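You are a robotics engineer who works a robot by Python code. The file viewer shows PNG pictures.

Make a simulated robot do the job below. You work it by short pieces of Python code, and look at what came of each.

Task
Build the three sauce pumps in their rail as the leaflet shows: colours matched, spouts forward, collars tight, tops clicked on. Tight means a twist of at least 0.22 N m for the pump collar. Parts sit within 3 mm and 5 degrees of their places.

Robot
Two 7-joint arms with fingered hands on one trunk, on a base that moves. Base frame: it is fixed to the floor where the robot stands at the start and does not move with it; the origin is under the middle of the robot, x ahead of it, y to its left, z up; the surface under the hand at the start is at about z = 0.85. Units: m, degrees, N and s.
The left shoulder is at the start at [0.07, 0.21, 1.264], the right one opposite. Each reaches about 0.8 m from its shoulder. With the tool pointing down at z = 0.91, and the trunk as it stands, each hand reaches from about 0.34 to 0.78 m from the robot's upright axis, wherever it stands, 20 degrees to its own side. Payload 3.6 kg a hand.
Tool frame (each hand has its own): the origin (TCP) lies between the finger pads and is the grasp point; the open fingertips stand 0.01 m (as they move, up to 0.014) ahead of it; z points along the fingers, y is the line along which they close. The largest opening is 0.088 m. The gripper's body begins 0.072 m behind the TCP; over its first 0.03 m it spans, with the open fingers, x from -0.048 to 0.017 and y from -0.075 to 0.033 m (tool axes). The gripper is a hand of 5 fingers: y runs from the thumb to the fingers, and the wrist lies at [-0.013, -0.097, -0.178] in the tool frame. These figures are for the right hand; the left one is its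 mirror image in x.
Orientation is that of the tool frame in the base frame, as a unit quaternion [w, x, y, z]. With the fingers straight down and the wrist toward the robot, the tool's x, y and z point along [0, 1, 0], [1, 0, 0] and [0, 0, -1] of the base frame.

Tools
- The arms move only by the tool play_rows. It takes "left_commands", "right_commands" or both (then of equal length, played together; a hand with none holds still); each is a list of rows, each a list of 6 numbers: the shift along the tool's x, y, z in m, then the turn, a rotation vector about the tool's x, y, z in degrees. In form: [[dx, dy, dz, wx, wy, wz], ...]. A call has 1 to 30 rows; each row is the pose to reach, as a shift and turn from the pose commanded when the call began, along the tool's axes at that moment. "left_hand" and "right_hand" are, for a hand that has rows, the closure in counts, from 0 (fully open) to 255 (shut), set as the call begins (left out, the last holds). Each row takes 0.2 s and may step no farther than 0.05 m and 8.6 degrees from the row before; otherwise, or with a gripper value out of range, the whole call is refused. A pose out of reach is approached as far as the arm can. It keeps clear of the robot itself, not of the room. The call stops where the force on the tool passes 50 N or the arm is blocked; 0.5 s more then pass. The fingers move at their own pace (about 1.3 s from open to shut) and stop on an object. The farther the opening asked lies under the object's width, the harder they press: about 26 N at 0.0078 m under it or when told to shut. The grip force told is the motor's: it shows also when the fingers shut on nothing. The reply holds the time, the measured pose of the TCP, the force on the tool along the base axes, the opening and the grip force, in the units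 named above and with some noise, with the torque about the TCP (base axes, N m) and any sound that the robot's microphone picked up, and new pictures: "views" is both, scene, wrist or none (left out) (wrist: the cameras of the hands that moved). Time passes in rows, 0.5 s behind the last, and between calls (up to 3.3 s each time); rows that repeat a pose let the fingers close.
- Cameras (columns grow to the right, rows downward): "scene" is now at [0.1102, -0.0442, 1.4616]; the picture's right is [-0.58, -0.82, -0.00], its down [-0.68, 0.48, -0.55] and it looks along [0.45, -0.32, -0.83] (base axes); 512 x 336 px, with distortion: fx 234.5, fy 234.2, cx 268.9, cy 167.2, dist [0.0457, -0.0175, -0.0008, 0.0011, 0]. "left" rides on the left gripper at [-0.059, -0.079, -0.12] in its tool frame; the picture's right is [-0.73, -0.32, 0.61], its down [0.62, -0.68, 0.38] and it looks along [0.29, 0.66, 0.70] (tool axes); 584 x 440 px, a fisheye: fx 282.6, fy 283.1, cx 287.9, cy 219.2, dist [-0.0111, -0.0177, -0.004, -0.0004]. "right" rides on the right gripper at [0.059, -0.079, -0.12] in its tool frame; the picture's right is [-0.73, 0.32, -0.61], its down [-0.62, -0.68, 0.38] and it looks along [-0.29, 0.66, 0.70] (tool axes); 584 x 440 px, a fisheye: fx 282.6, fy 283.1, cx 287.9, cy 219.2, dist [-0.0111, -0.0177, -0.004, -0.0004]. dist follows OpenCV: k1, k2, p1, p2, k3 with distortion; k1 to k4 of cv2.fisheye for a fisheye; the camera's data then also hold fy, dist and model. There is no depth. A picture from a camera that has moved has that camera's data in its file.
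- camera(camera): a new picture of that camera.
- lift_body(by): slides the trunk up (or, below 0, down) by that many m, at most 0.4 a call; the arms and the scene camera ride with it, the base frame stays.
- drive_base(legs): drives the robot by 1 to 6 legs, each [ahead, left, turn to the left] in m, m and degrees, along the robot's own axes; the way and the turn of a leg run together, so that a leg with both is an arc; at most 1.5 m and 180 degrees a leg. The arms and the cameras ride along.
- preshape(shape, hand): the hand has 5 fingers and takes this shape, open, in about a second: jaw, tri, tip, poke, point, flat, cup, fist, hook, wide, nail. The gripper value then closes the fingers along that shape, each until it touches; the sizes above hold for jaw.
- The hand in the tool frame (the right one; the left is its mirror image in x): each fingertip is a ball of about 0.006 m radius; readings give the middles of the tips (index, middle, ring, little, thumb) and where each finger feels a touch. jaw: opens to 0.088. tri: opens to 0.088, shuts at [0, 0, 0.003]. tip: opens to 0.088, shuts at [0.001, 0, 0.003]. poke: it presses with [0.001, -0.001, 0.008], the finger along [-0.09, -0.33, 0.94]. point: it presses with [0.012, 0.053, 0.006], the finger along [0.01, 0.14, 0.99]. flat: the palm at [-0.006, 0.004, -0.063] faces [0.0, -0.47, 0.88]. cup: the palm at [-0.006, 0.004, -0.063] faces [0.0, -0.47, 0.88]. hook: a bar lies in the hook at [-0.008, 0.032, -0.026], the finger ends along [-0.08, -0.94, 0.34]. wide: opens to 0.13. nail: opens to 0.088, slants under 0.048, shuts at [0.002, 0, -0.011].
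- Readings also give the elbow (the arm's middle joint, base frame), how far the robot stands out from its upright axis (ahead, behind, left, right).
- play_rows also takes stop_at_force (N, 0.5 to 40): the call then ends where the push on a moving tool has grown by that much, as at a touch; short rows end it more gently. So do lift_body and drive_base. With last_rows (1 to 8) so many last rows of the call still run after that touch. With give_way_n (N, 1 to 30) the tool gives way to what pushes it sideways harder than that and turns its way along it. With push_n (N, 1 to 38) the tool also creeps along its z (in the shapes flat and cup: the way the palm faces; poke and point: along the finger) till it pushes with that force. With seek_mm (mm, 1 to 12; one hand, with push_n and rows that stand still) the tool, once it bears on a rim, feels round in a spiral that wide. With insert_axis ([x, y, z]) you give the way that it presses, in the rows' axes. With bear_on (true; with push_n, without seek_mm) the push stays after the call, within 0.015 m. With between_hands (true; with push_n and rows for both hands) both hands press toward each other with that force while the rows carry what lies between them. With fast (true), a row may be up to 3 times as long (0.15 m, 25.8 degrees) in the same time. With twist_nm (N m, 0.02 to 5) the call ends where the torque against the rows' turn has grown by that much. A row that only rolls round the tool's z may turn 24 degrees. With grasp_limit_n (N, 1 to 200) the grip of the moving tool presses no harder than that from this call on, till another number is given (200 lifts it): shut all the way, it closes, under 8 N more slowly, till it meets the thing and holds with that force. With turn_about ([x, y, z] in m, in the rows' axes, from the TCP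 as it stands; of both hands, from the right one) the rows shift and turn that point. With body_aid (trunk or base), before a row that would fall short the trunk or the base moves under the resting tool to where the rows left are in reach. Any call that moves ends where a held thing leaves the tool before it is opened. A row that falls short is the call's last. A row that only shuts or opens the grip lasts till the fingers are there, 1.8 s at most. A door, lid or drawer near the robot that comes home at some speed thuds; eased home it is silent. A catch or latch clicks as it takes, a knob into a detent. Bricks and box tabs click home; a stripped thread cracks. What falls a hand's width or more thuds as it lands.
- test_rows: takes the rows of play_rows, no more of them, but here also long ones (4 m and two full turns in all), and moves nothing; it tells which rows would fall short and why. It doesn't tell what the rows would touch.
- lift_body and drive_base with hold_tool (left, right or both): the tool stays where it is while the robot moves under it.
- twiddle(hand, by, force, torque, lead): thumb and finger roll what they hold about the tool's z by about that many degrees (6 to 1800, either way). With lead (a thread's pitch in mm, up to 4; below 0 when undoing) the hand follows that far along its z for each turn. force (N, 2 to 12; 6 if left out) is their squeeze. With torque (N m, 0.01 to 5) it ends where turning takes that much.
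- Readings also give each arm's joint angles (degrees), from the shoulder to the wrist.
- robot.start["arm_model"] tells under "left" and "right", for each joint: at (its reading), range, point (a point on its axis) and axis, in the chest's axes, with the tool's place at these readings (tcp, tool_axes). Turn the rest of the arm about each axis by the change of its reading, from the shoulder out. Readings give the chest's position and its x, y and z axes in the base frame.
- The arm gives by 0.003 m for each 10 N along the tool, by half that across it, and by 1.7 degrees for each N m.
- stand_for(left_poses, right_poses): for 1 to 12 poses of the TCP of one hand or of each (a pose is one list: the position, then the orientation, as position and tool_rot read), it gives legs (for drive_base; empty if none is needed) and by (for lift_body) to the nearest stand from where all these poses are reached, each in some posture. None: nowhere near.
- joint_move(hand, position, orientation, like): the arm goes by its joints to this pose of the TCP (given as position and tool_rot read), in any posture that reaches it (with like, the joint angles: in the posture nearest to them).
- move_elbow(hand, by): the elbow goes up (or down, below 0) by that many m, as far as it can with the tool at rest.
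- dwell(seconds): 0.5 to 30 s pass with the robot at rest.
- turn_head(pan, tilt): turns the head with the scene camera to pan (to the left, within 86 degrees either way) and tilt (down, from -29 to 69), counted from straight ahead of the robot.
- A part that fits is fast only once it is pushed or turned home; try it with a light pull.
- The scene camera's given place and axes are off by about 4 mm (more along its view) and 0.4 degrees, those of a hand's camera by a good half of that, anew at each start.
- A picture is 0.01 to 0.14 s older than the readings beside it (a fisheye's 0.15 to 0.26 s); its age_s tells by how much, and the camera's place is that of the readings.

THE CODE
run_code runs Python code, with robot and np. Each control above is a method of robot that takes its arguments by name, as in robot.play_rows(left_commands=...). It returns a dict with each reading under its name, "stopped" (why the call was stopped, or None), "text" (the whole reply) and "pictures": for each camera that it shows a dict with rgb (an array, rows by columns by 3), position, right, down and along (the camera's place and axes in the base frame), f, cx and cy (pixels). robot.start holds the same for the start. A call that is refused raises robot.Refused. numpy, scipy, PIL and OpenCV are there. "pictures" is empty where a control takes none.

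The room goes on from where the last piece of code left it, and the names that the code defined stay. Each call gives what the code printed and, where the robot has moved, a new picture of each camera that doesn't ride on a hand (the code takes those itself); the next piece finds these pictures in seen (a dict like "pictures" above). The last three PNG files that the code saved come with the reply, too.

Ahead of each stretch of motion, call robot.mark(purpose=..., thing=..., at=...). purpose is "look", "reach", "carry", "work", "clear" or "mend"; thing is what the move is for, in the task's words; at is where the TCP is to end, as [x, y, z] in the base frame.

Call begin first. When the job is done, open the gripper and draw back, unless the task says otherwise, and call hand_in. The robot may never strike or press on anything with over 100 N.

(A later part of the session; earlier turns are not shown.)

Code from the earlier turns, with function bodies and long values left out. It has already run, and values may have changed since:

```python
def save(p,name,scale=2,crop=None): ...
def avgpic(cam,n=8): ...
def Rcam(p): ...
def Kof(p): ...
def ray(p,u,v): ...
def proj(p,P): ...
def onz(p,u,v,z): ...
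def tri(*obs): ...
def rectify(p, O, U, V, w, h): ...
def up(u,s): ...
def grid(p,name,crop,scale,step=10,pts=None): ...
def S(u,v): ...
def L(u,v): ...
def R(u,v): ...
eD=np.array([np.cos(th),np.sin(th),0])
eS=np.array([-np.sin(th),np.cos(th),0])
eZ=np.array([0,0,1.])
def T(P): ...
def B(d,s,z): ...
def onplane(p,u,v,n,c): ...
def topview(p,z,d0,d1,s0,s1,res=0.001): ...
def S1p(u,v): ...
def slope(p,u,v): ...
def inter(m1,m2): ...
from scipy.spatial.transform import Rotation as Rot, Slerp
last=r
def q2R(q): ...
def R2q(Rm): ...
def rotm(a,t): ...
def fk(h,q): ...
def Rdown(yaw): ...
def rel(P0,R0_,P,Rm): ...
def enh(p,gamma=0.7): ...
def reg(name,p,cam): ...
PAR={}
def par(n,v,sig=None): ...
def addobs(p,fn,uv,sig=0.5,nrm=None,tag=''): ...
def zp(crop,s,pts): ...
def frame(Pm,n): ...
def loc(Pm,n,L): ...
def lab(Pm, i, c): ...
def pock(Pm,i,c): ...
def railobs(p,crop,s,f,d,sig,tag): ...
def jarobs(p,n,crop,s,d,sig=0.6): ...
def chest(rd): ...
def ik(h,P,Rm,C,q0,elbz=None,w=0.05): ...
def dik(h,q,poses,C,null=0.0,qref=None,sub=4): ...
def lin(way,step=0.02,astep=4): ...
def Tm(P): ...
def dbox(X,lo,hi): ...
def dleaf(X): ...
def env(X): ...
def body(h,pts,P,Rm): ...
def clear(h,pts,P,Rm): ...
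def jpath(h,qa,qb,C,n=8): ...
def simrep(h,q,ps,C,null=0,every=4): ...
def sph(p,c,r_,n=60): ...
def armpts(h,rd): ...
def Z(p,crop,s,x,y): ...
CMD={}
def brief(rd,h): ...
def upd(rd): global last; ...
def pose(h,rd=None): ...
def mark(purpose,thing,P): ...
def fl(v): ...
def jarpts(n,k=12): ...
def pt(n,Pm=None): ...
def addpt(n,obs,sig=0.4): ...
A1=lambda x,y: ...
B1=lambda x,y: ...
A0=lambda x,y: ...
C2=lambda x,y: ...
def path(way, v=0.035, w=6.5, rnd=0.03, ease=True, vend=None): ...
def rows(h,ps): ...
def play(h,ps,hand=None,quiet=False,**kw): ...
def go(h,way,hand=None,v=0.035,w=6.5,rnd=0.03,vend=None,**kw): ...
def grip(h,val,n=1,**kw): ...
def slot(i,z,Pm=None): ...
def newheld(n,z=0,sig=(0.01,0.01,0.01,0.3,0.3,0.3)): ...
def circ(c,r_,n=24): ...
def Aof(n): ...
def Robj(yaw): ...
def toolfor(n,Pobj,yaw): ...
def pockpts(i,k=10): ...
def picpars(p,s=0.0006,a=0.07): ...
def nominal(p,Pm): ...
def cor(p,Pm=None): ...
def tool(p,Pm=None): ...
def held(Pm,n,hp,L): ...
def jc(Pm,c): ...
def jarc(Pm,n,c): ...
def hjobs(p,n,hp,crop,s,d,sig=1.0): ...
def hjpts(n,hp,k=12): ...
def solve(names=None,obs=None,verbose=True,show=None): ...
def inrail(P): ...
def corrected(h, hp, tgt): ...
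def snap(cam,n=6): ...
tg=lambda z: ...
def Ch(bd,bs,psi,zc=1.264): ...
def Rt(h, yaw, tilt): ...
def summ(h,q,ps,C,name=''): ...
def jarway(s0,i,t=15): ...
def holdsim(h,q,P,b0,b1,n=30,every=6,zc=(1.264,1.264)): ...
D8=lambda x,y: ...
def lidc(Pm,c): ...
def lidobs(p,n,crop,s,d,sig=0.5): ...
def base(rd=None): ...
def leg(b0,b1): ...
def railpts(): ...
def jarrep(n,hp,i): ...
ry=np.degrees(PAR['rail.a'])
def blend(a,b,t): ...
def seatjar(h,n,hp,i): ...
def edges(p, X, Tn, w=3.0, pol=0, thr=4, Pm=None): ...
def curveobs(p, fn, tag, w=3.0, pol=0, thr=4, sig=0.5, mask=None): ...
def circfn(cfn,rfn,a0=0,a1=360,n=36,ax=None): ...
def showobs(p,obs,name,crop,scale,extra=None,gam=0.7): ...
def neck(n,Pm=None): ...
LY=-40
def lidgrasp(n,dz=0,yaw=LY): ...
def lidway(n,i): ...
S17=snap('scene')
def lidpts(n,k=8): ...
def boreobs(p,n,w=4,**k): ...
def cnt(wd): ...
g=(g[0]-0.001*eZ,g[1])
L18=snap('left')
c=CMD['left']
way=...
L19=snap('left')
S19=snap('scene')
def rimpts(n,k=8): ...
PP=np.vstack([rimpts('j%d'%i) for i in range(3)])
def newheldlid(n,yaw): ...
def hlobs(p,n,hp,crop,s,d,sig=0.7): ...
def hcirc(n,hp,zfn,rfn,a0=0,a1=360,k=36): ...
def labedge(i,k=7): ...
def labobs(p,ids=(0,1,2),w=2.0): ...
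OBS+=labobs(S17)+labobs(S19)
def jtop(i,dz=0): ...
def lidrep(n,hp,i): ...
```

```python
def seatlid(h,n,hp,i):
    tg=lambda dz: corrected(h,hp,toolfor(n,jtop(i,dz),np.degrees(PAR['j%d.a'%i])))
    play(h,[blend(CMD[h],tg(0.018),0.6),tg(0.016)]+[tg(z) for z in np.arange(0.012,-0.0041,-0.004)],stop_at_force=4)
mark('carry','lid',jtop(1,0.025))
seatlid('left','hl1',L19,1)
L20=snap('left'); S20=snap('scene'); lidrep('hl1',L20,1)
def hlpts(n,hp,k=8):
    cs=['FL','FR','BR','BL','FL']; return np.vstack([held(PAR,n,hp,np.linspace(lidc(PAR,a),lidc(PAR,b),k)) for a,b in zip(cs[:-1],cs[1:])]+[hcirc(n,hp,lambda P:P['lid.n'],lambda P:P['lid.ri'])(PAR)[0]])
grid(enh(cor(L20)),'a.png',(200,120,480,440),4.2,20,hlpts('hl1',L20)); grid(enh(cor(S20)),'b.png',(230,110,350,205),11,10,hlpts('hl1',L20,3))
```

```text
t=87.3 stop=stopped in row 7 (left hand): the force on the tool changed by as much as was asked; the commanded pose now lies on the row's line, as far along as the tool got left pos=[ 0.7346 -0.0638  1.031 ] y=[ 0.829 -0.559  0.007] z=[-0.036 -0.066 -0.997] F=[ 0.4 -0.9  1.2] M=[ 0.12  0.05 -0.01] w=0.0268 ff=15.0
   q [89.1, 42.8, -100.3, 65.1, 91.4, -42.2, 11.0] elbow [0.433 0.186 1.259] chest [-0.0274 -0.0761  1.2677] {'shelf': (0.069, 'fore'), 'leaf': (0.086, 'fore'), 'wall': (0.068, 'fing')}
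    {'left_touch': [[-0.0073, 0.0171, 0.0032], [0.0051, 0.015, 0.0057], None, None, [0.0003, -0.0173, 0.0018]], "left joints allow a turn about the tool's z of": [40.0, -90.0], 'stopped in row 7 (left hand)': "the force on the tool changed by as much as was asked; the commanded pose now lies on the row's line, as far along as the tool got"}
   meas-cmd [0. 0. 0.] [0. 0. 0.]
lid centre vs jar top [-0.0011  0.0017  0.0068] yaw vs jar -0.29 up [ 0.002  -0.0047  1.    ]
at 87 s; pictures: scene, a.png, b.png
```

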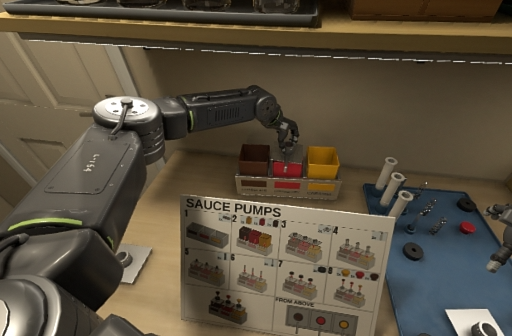

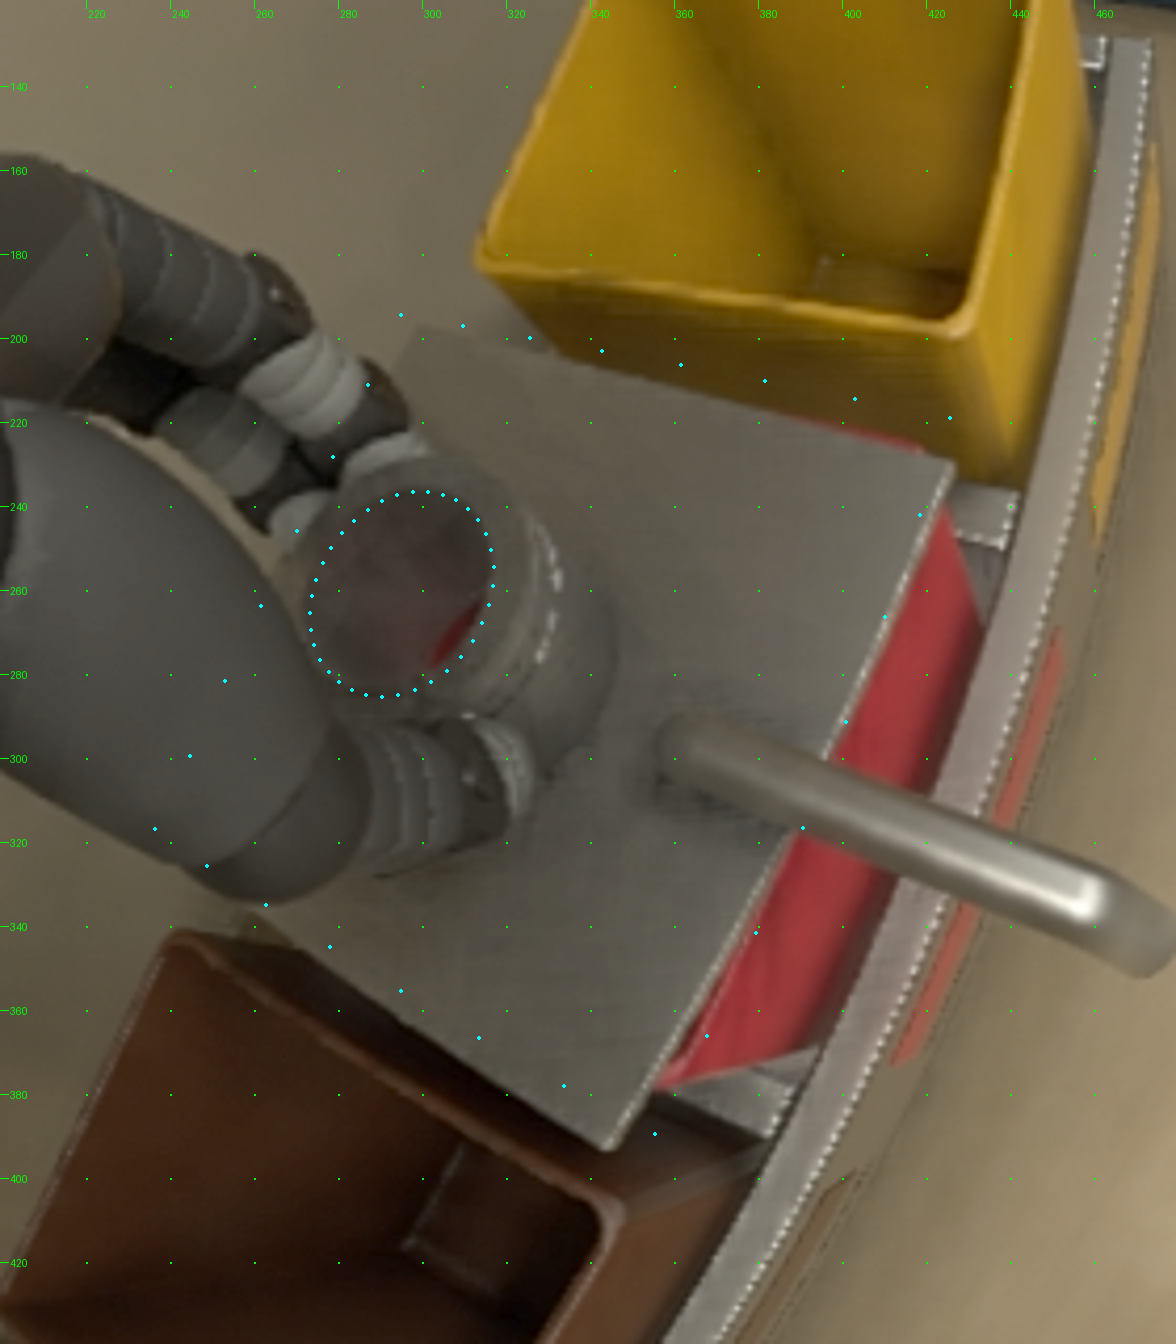

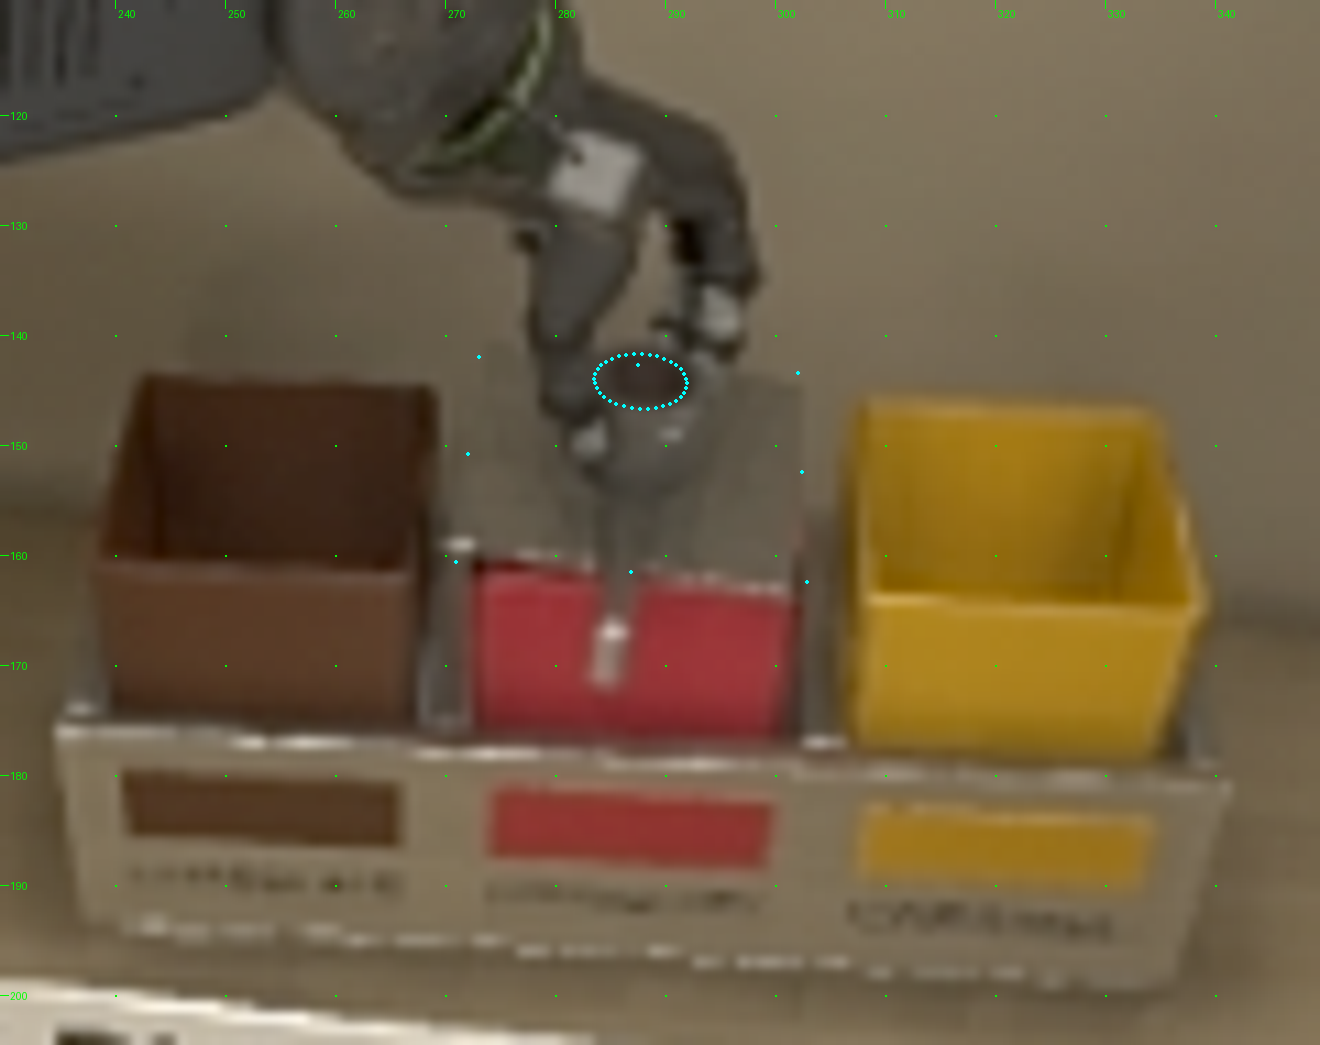

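```python
newheldlid('hl1b',LY)
ob=[hlobs(L20,'hl1b',L20,(200,120),4.2,dict(BR=(417,325),FR=(955,464),FL=(611,1152))),hlobs(L20,'hl1b',L20,(200,120),4.2,dict(N=(402,596)),1.0),
    hlobs(S20,'hl1b',L20,(230,110),11,dict(FL=(447,543),FR=(797,592),BR=(803,378),N=(640,381)),0.6)]
OBS+=ob+labobs(S20)
railobs(L20,(200,120),4.2,pock,{'2FR':(1106,68),'2FL':(1020,489),'1FR':(1005,549),'1FL':(795,1098),'0FR':(773,1141)},0.8,'pock')
jarobs(L20,'j2',(200,120),4.2,dict(tBL=(470,268),tFL=(972,342)),0.8); jarobs(L20,'j0',(200,120),4.2,dict(tBR=(172,925),tFR=(634,1207)),0.8)
solve(show=['hl1b','j1'])
lidrep('hl1b',L20,1); print(inrail(held(PAR,'hl1b',L20,[lidc(PAR,k) for k in ['FL','FR','BR','BL']]))-inrail(jtop(1)))
print(T(tool(L20)[0]-CMD['left'][0]))
grid(enh(cor(L20)),'a.png',(330,190,450,400),7,10,np.vstack([hlpts('hl1b',L20),rimpts('j1',16)]))
```

```text
R_6:lab=0.72 R0:l2=1.08 R_1:l2=1.14 S_42:hl1=0.96 L_44:pock=1.32
j1.d=0.7346(0.9); j1.s=-0.0655(0.8); j1.a=0.0663(9.0); j1.z0=0.8636(1.1); hl1b.x=0.0007(0.7); hl1b.y=-0.0013(0.7); hl1b.z=0.0226(1.2); hl1b.wx=-0.0075(9.1); hl1b.wy=0.1411(14.5); hl1b.wz=-0.6027(5.2)
lid centre vs jar top [0.0001 0.0028 0.0069] yaw vs jar -3.07 up [-0.0141 -0.0666  0.9977]
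[[-0.0456  0.0541  0.0097]
 [-0.0513 -0.0427  0.0031]
 [ 0.0458 -0.0485  0.0041]
 [ 0.0515  0.0484  0.0107]]
[0.0014 0.0012 0.0011]
at 87 s; pictures: a.png
```

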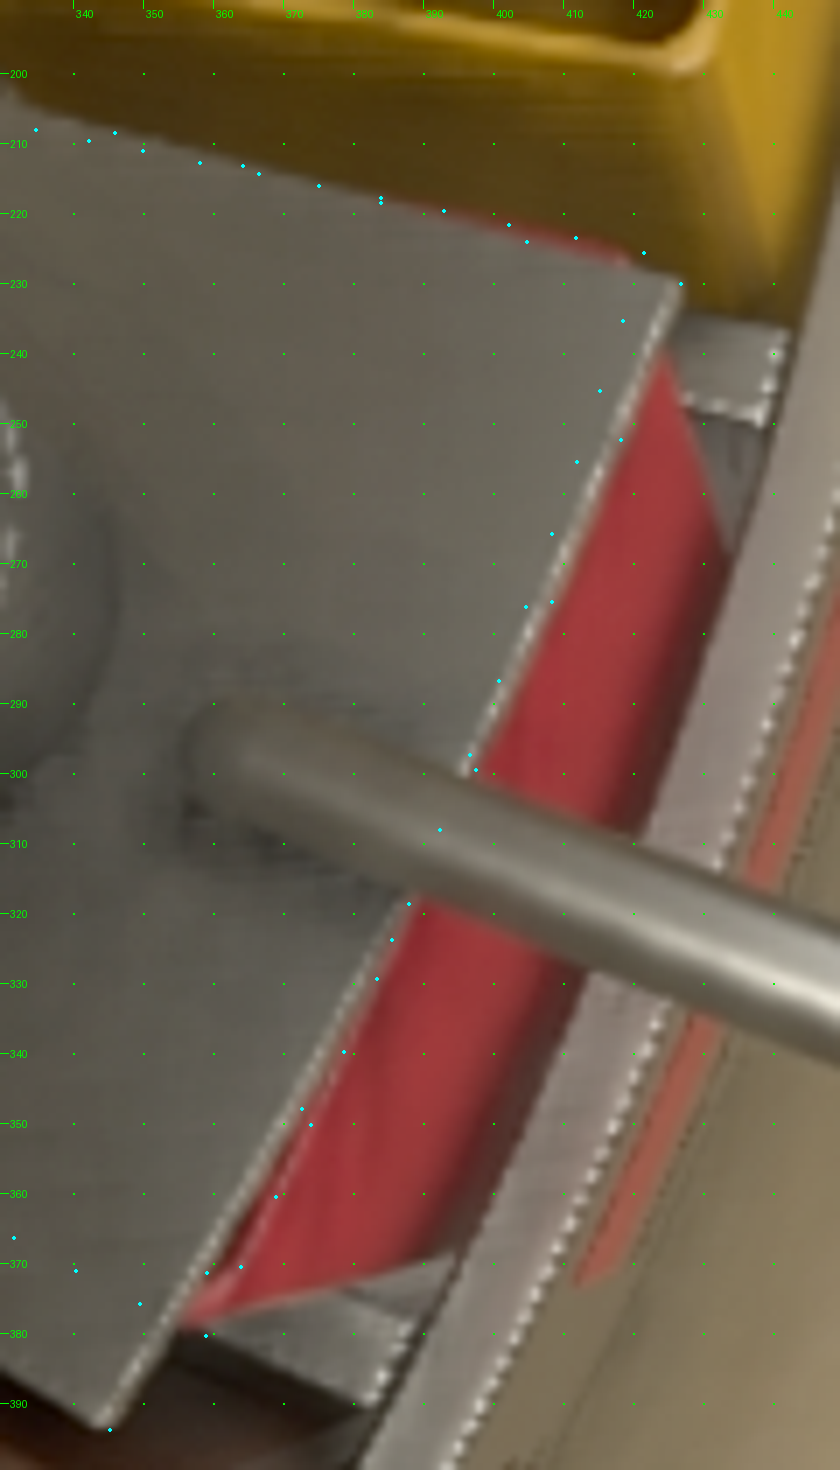

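```python
def lidtarget(h,n,hp,i,dz,lev=0.5,off=(0,0),dyaw=0):
    P,Rm=tool(hp); A=Rm@Aof(n); up_=A[:,2]; ax=np.cross(up_,eZ); R1=rotm(ax,lev*np.arcsin(np.linalg.norm(ax))) if np.linalg.norm(ax)>1e-6 else np.eye(3)
    f=(rotm(ax,np.arcsin(np.linalg.norm(ax)))@A)[:,0]; yaw=np.arctan2(f@eS,f@eD); R2=rotm(eZ,PAR['j%d.a'%i]+np.radians(dyaw)-yaw)
    Rn=R2@R1@Rm; o,ff,ll=frame(PAR,'rail')
    return corrected(h,hp,(jtop(i,dz)+off[0]*ff+off[1]*ll-Rn@np.array([PAR[n+'.'+k] for k in 'xyz']),Rn))
tg=lambda dz: lidtarget('left','hl1b',L20,1,dz,0.4,(0,-0.0012),0.3)
play('left',[blend(CMD['left'],tg(0.008),0.5),tg(0.008),tg(0.005),tg(0.002),tg(-0.001),tg(-0.003)],stop_at_force=5)
L21=snap('left'); S21=snap('scene'); lidrep('hl1b',L21,1)
grid(enh(cor(L21)),'a.png',(200,120,480,440),4.2,20,hlpts('hl1b',L21)); grid(enh(cor(S21)),'b.png',(230,110,350,205),11,10,hlpts('hl1b',L21,3))
```

```text
t=89.2 stop=stopped in row 6 (left hand): the force on the tool changed by as much as was asked; the commanded pose now lies on the row's line, as far along as the tool got left pos=[ 0.736  -0.0673  1.0269] y=[ 0.862 -0.506  0.022] z=[-0.03  -0.096 -0.995] F=[-0.4 -0.1  0. ] M=[ 0.04 -0.01  0.  ] w=0.0267 ff=14.9
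   q [88.6, 43.1, -100.8, 66.4, 88.2, -40.4, 17.6] elbow [0.431 0.188 1.256] chest [-0.0275 -0.076   1.2676] {'shelf': (0.073, 'fore'), 'leaf': (0.082, 'fore'), 'wall': (0.066, 'fing')}
    {'left_touch': [[-0.0077, 0.0163, 0.0031], [0.005, 0.0153, 0.005], None, None, [-0.0016, -0.0176, 0.0021]], "left joints allow a turn about the tool's z of": [40.0, -90.0], 'stopped in row 6 (left hand)': "the force on the tool changed by as much as was asked; the commanded pose now lies on the row's line, as far along as the tool got"}
   meas-cmd [0. 0. 0.] [0. 0. 0.]
lid centre vs jar top [ 0.0006 -0.0025  0.0019] yaw vs jar 0.37 up [-0.0109 -0.039   0.9992]
at 89 s; pictures: scene, a.png, b.png
```

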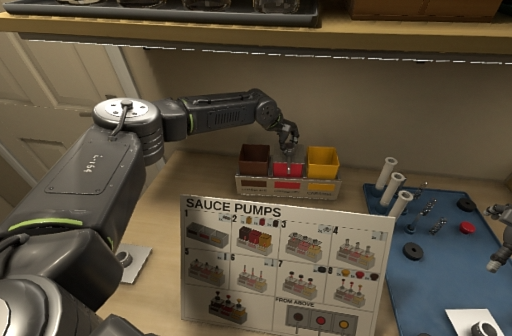

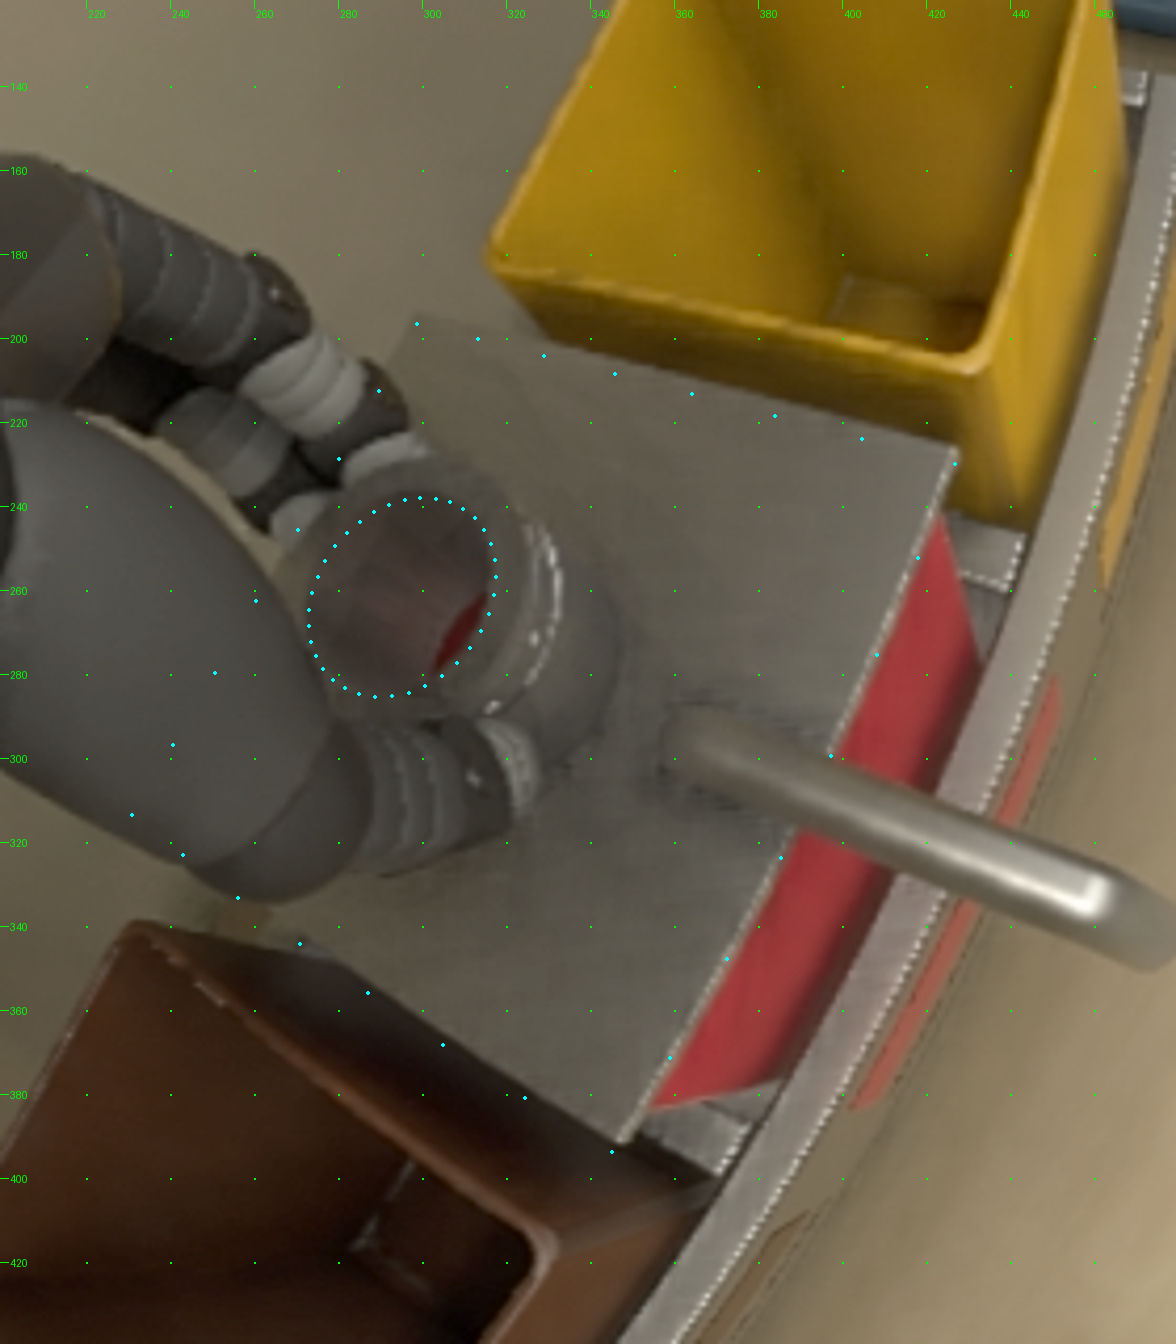

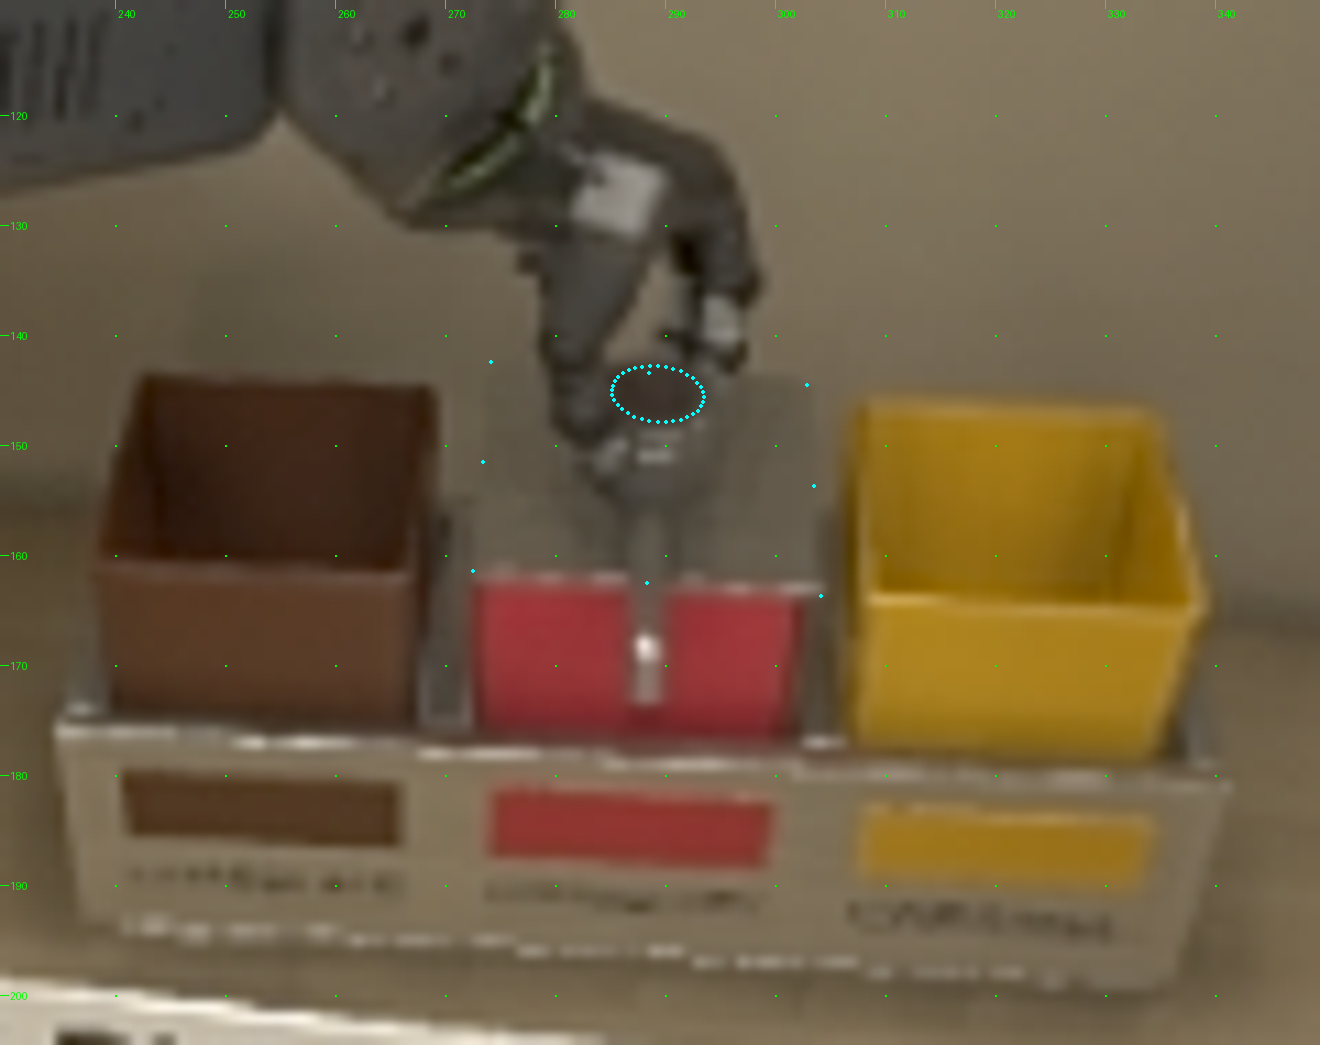

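```python
c=CMD['left']
mark('clear','lid',c[0]+0.04*eZ)
grip('left',cnt(0.06),quiet=True); print(last['left_width'])
g=lidgrasp('l0',-0.001)
mark('reach','lid',g[0])
go('left',[(c[0]+0.04*eZ,c[1]),(B(0.66,0.10,1.07),Rdown(-36)),(B(0.53,0.28,1.02),Rdown(LY)),lidgrasp('l0',0.07),lidgrasp('l0',0.035)],v=0.042,rnd=0.025)
L22=snap('left'); S22=snap('scene')
o1=[boreobs(L22,'l0',5)]; solve(obs=OBS+o1,verbose=False); o1=[boreobs(L22,'l0',2)]; OBS+=o1; solve(show=['l0'])
showobs(L22,o1,'a.png',(200,150,500,420),4.2,lidpts('l0'),0.9); grid(enh(cor(S22)),'b.png',(230,120,350,205),11,10)
print(T(corrected('left',L22,lidgrasp('l0',-0.001))[0]),T(g[0]))
```

```text
0.0597
t=95.6 stop=None left pos=[0.3858 0.3334 0.9168] y=[ 0.766 -0.643  0.   ] z=[ 0.  0. -1.] F=[ 0.2 -0.1  0.7] M=[0.03 0.03 0.01] w=0.0597 ff=0.1
   q [98.5, 131.0, -125.3, 107.5, 110.5, -39.5, -60.9] elbow [0.059 0.386 1.228] chest [-0.0289 -0.074   1.2713] {'shelf': (0.279, 'wrist'), 'leaf': (0.159, 'hand'), 'wall': (0.419, 'fing')}
    {"left joints allow a turn about the tool's z of": [100.0, -20.0]}
   meas-cmd [-0.0004 -0.0016 -0.0005] [0.   0.   0.24]
R_6:lab=0.72 R0:l2=1.08 R_1:l2=1.14 S_42:hl1=0.96 L_44:pock=1.32
l0.d=0.3863(0.8); l0.s=0.3352(0.7); l0.a=-0.0053(5.0); l0.z=0.8613(1.3)
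[0.3886 0.3363 0.882 ] [0.3861 0.335  0.8813]
at 96 s; pictures: scene, a.png, b.png
```

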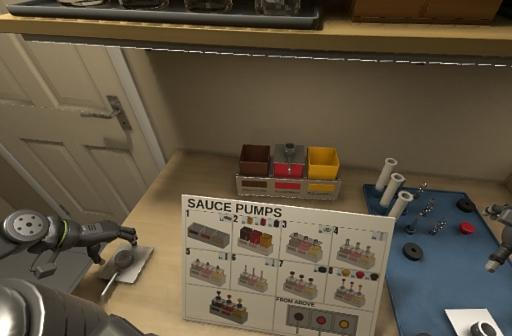

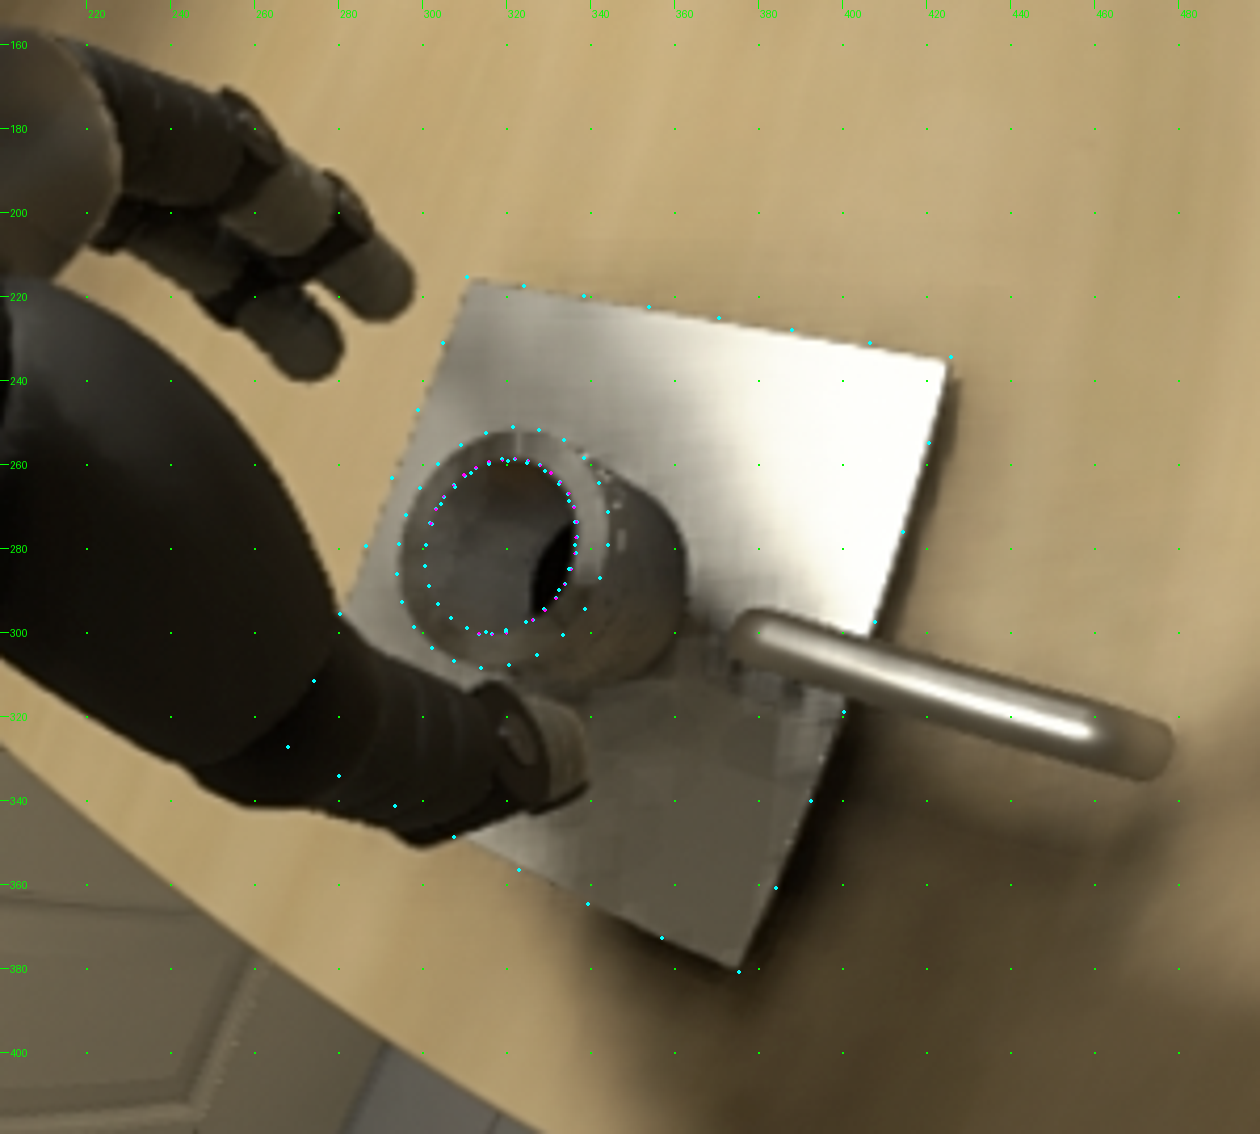

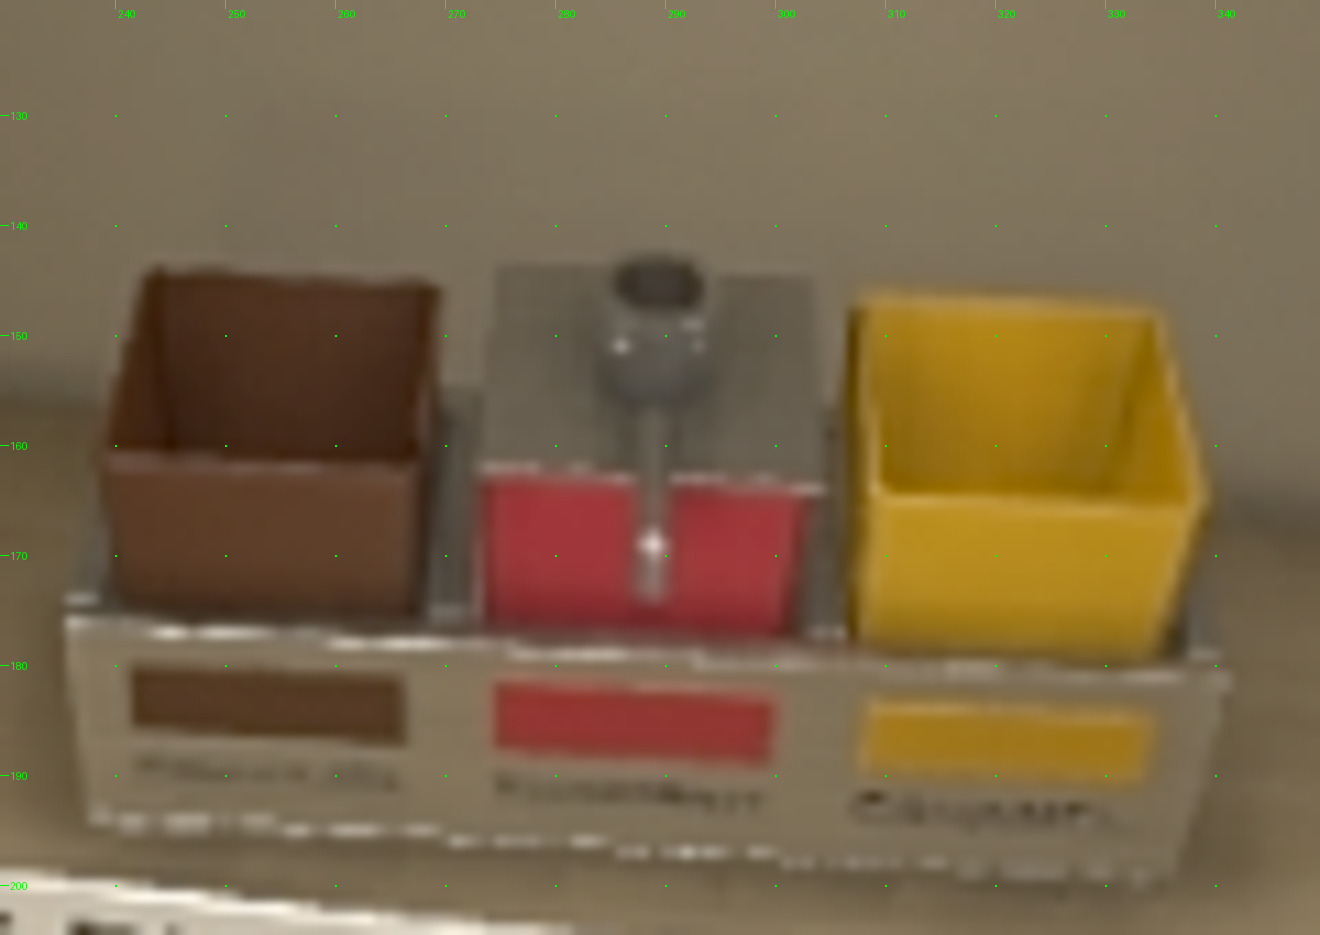

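```python
g=blend(g,corrected('left',L22,lidgrasp('l0',-0.001)),0.4)
go('left',[g],v=0.018,quiet=True)
grip('left',255,n=2,grasp_limit_n=22)
assert last['left_finger_force']>12
c=CMD['left']
way=[(c[0]+0.06*eZ,c[1]),(B(0.55,0.28,1.02),Rdown(LY)),(B(0.665,0.19,1.06),Rdown(ry+LY+1)),(jtop(0,0.06)+0.025*eS,Rdown(ry+LY+1)),(jtop(0,0.043),Rdown(ry+LY+1))]
mark('carry','lid',jtop(0,0.025))
go('left',way,v=0.04,rnd=0.025)
L23=snap('left'); S23=snap('scene')
grid(enh(cor(L23),0.7),'a.png',(200,100,500,440),4,20,rimpts('j0')); grid(enh(cor(S23)),'b.png',(220,110,340,205),11,10,rimpts('j0'))
```

```text
t=99.1 stop=None left pos=[0.3856 0.3362 0.8819] y=[ 0.76  -0.65   0.001] z=[-0.    -0.003 -1.   ] F=[-0.2  0.2  0.1] M=[-0.04  0.    0.02] w=0.0244 ff=19.6
   q [103.6, 129.3, -133.1, 102.7, 111.7, -37.2, -65.7] elbow [0.071 0.386 1.212] chest [-0.0289 -0.0738  1.2713] {'shelf': (0.306, 'wrist'), 'leaf': (0.167, 'hand'), 'wall': (0.419, 'fing')}
    {'left_mean force': [-0.15, -0.14, 0.33], 'left_touch': [[-0.0058, 0.0143, 0.0026], [0.0074, 0.0162, 0.0029], None, None, [0.0001, -0.0177, 0.0018]], 'right_mean force': [-0.08, 0.09, -0.04], "left joints allow a turn about the tool's z of": [110.0, -20.0]}
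   meas-cmd [-0.0015  0.0007  0.0003] [-0.17  0.06 -0.1 ]
t=103.0 stop=None left pos=[0.7234 0.0453 1.0476] y=[ 0.82  -0.573 -0.001] z=[-0.003 -0.003 -1.   ] F=[ 0.4 -0.7 -2.1] M=[-0.03 -0.03 -0.02] w=0.0229 ff=21.7
   q [92.9, 58.1, -103.0, 74.7, 93.3, -43.1, 2.0] elbow [0.398 0.259 1.27 ] chest [-0.0274 -0.0747  1.2696] {'shelf': (0.062, 'fore'), 'leaf': (0.111, 'fore'), 'wall': (0.08, 'fing')}
    {'left_touch': [[-0.0052, 0.015, 0.0027], [0.0076, 0.0162, 0.0035], None, None, [0.0004, -0.0175, 0.0016]], "left joints allow a turn about the tool's z of": [50.0, -110.0]}
   meas-cmd [-0.0004  0.0025  0.002 ] [-0.14  0.18 -0.1 ]
at 103 s; pictures: scene, a.png, b.png
```

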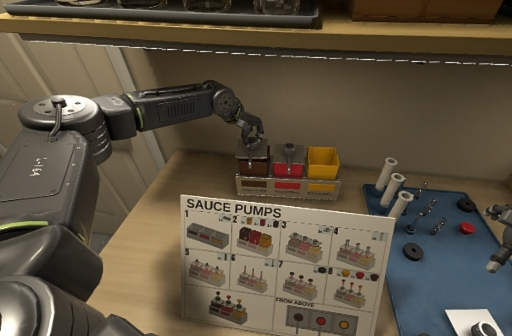

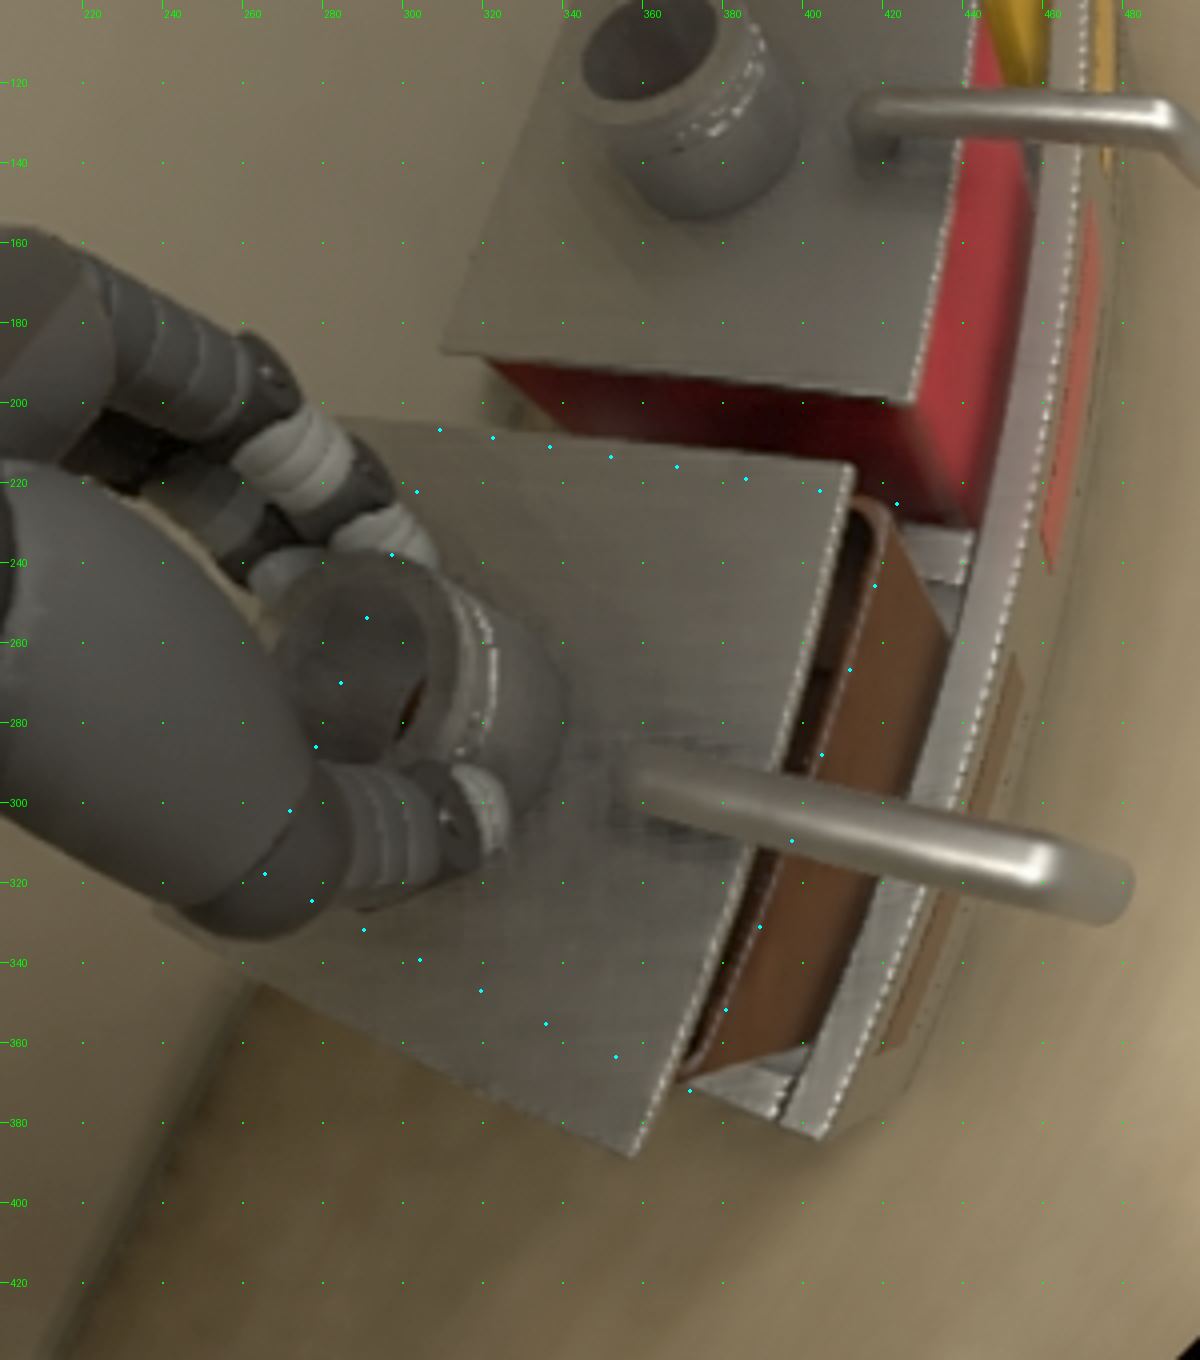

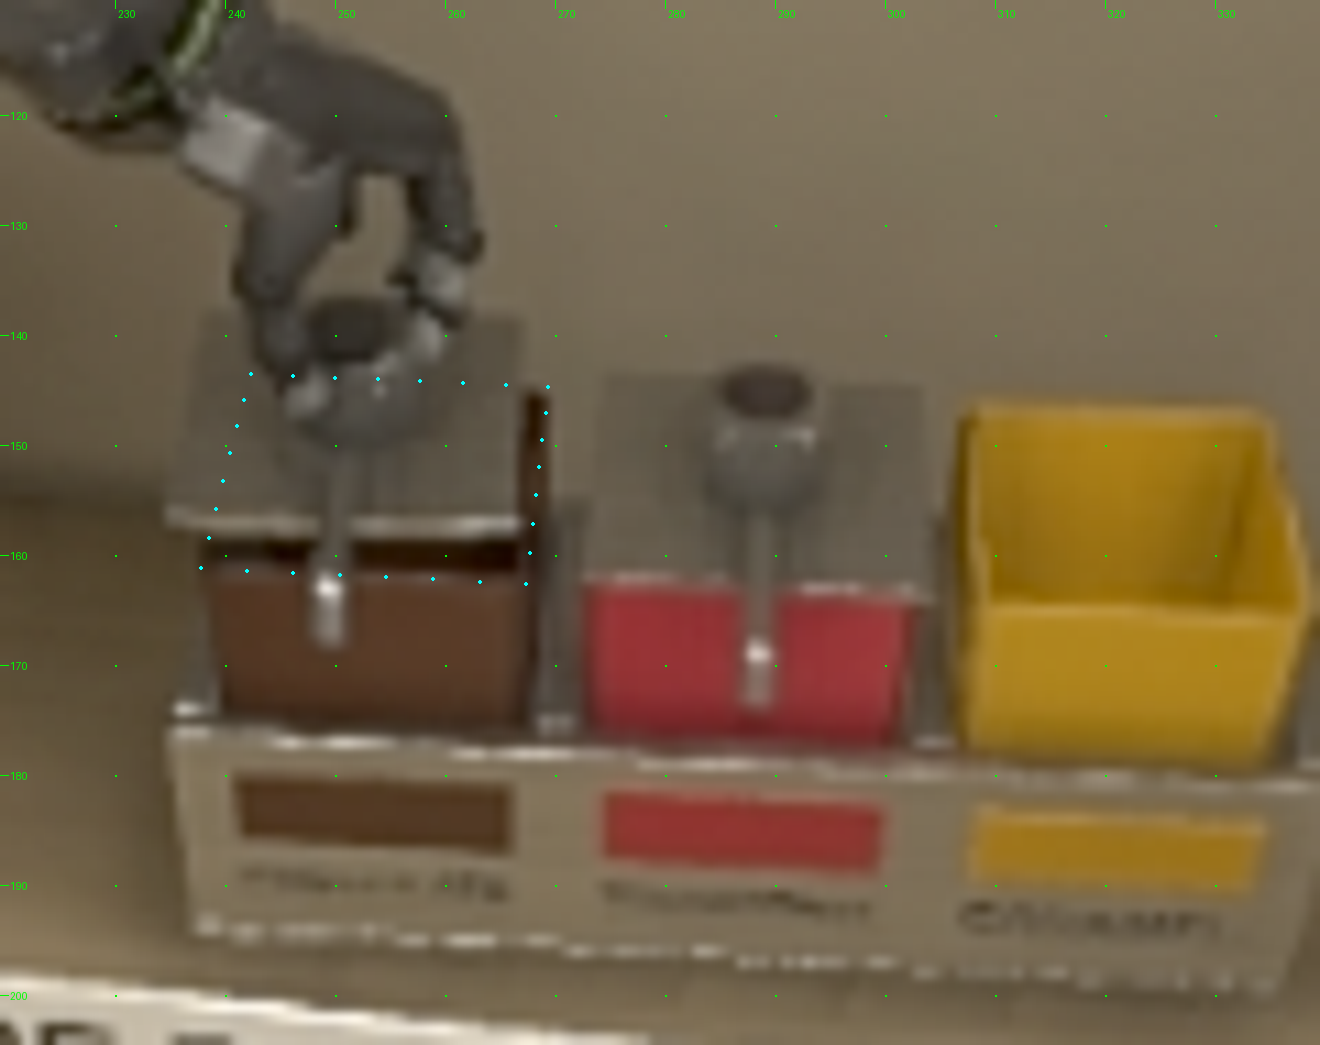

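```python
newheldlid('hl0',LY)
OBS+=[hlobs(L23,'hl0',L23,(200,100),4,dict(FR=(858,465),FL=(634,1160))),hlobs(L23,'hl0',L23,(200,100),4,dict(N=(348,676)),1.5),
    hlobs(S23,'hl0',L23,(220,110),11,dict(FL=(166,520),FR=(521,526),BR=(524,318),BL=(202,310),N=(355,330)),0.5)]+labobs(S23)
railobs(L23,(200,100),4,pock,{'0FL':(797,1076),'0FR':(962,586),'1FL':(975,531)},0.8,'pock')
jarobs(L23,'j0',(200,100),4,dict(tFR=(896,505),tFL=(688,1090)),0.9)
def newlid(n,i):
    P=T(jtop(i,0.002)); par(n+'.d',P[0],0.004); par(n+'.s',P[1],0.004); par(n+'.z',P[2],0.002); par(n+'.a',PAR['rail.a'],0.05)
newlid('m1',1)
lidobs(L23,'m1',(200,100),4,dict(BL=(440,351),FL=(917,404),N=(650,47)),0.7); lidobs(S23,'m1',(220,110),11,dict(BL=(606,372),BR=(922,385),FR=(931,598),FL=(584,578),N=(765,391)),0.5)
solve(verbose=False)
def hledge(n,hp,a,b,t0=0.05,t1=0.95,k=12):
    def f(Pm):
        A_,B_=held(Pm,n,hp,[lidc(Pm,a),lidc(Pm,b)]); t=np.linspace(t0,t1,k)[:,None]; return A_+(B_-A_)*t,np.tile((B_-A_)/np.linalg.norm(B_-A_),(k,1))
    return f
new=[curveobs(L23,hledge('hl0',L23,'FR','BR',0.05,0.8),'eR',w=3,thr=2),curveobs(L23,hledge('hl0',L23,'FL','BL',0.05,0.7),'eL',w=3,thr=2),curveobs(L23,hcirc('hl0',L23,lambda P:P['lid.n'],lambda P:P['lid.ri']),'bore',w=3,thr=2.5,pol=-1,sig=0.7)]
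OBS+=new; solve(show=['hl0','j0','m1'])
lidrep('hl0',L23,0); print('m1 vs pocket',inrail(neck('m1'))-[0,0,PAR['lid.n']],np.degrees(PAR['m1.a']-PAR['rail.a']))
showobs(L23,OBS,'a.png',(230,180,450,410),5.5,np.vstack([hlpts('hl0',L23),rimpts('j0')]))
```

```text
R_6:lab=0.71 R0:l2=1.09 R_1:l2=1.12 S_42:hl1=0.95 L_44:pock=1.30 L_50:hl0=0.95
j0.d=0.7241(0.7); j0.s=0.0429(0.7); j0.a=0.0689(4.2); j0.z0=0.8635(1.0); hl0.x=0.0042(0.6); hl0.y=-0.0003(0.6); hl0.z=0.0233(0.9); hl0.wx=-0.0174(7.3); hl0.wy=0.0286(4.8); hl0.wz=-0.7351(3.1); m1.d=0.7346(0.9); m1.s=-0.0673(0.8); m1.z=1.0051(1.1); m1.a=0.0720(6.6)
lid centre vs jar top [0.0017 0.0072 0.0212] yaw vs jar 3.43 up [-0.0232 -0.0195  0.9995]
m1 vs pocket [[0.0023 0.0006 1.0051]] 0.0010796023217638489
at 103 s; pictures: a.png
```

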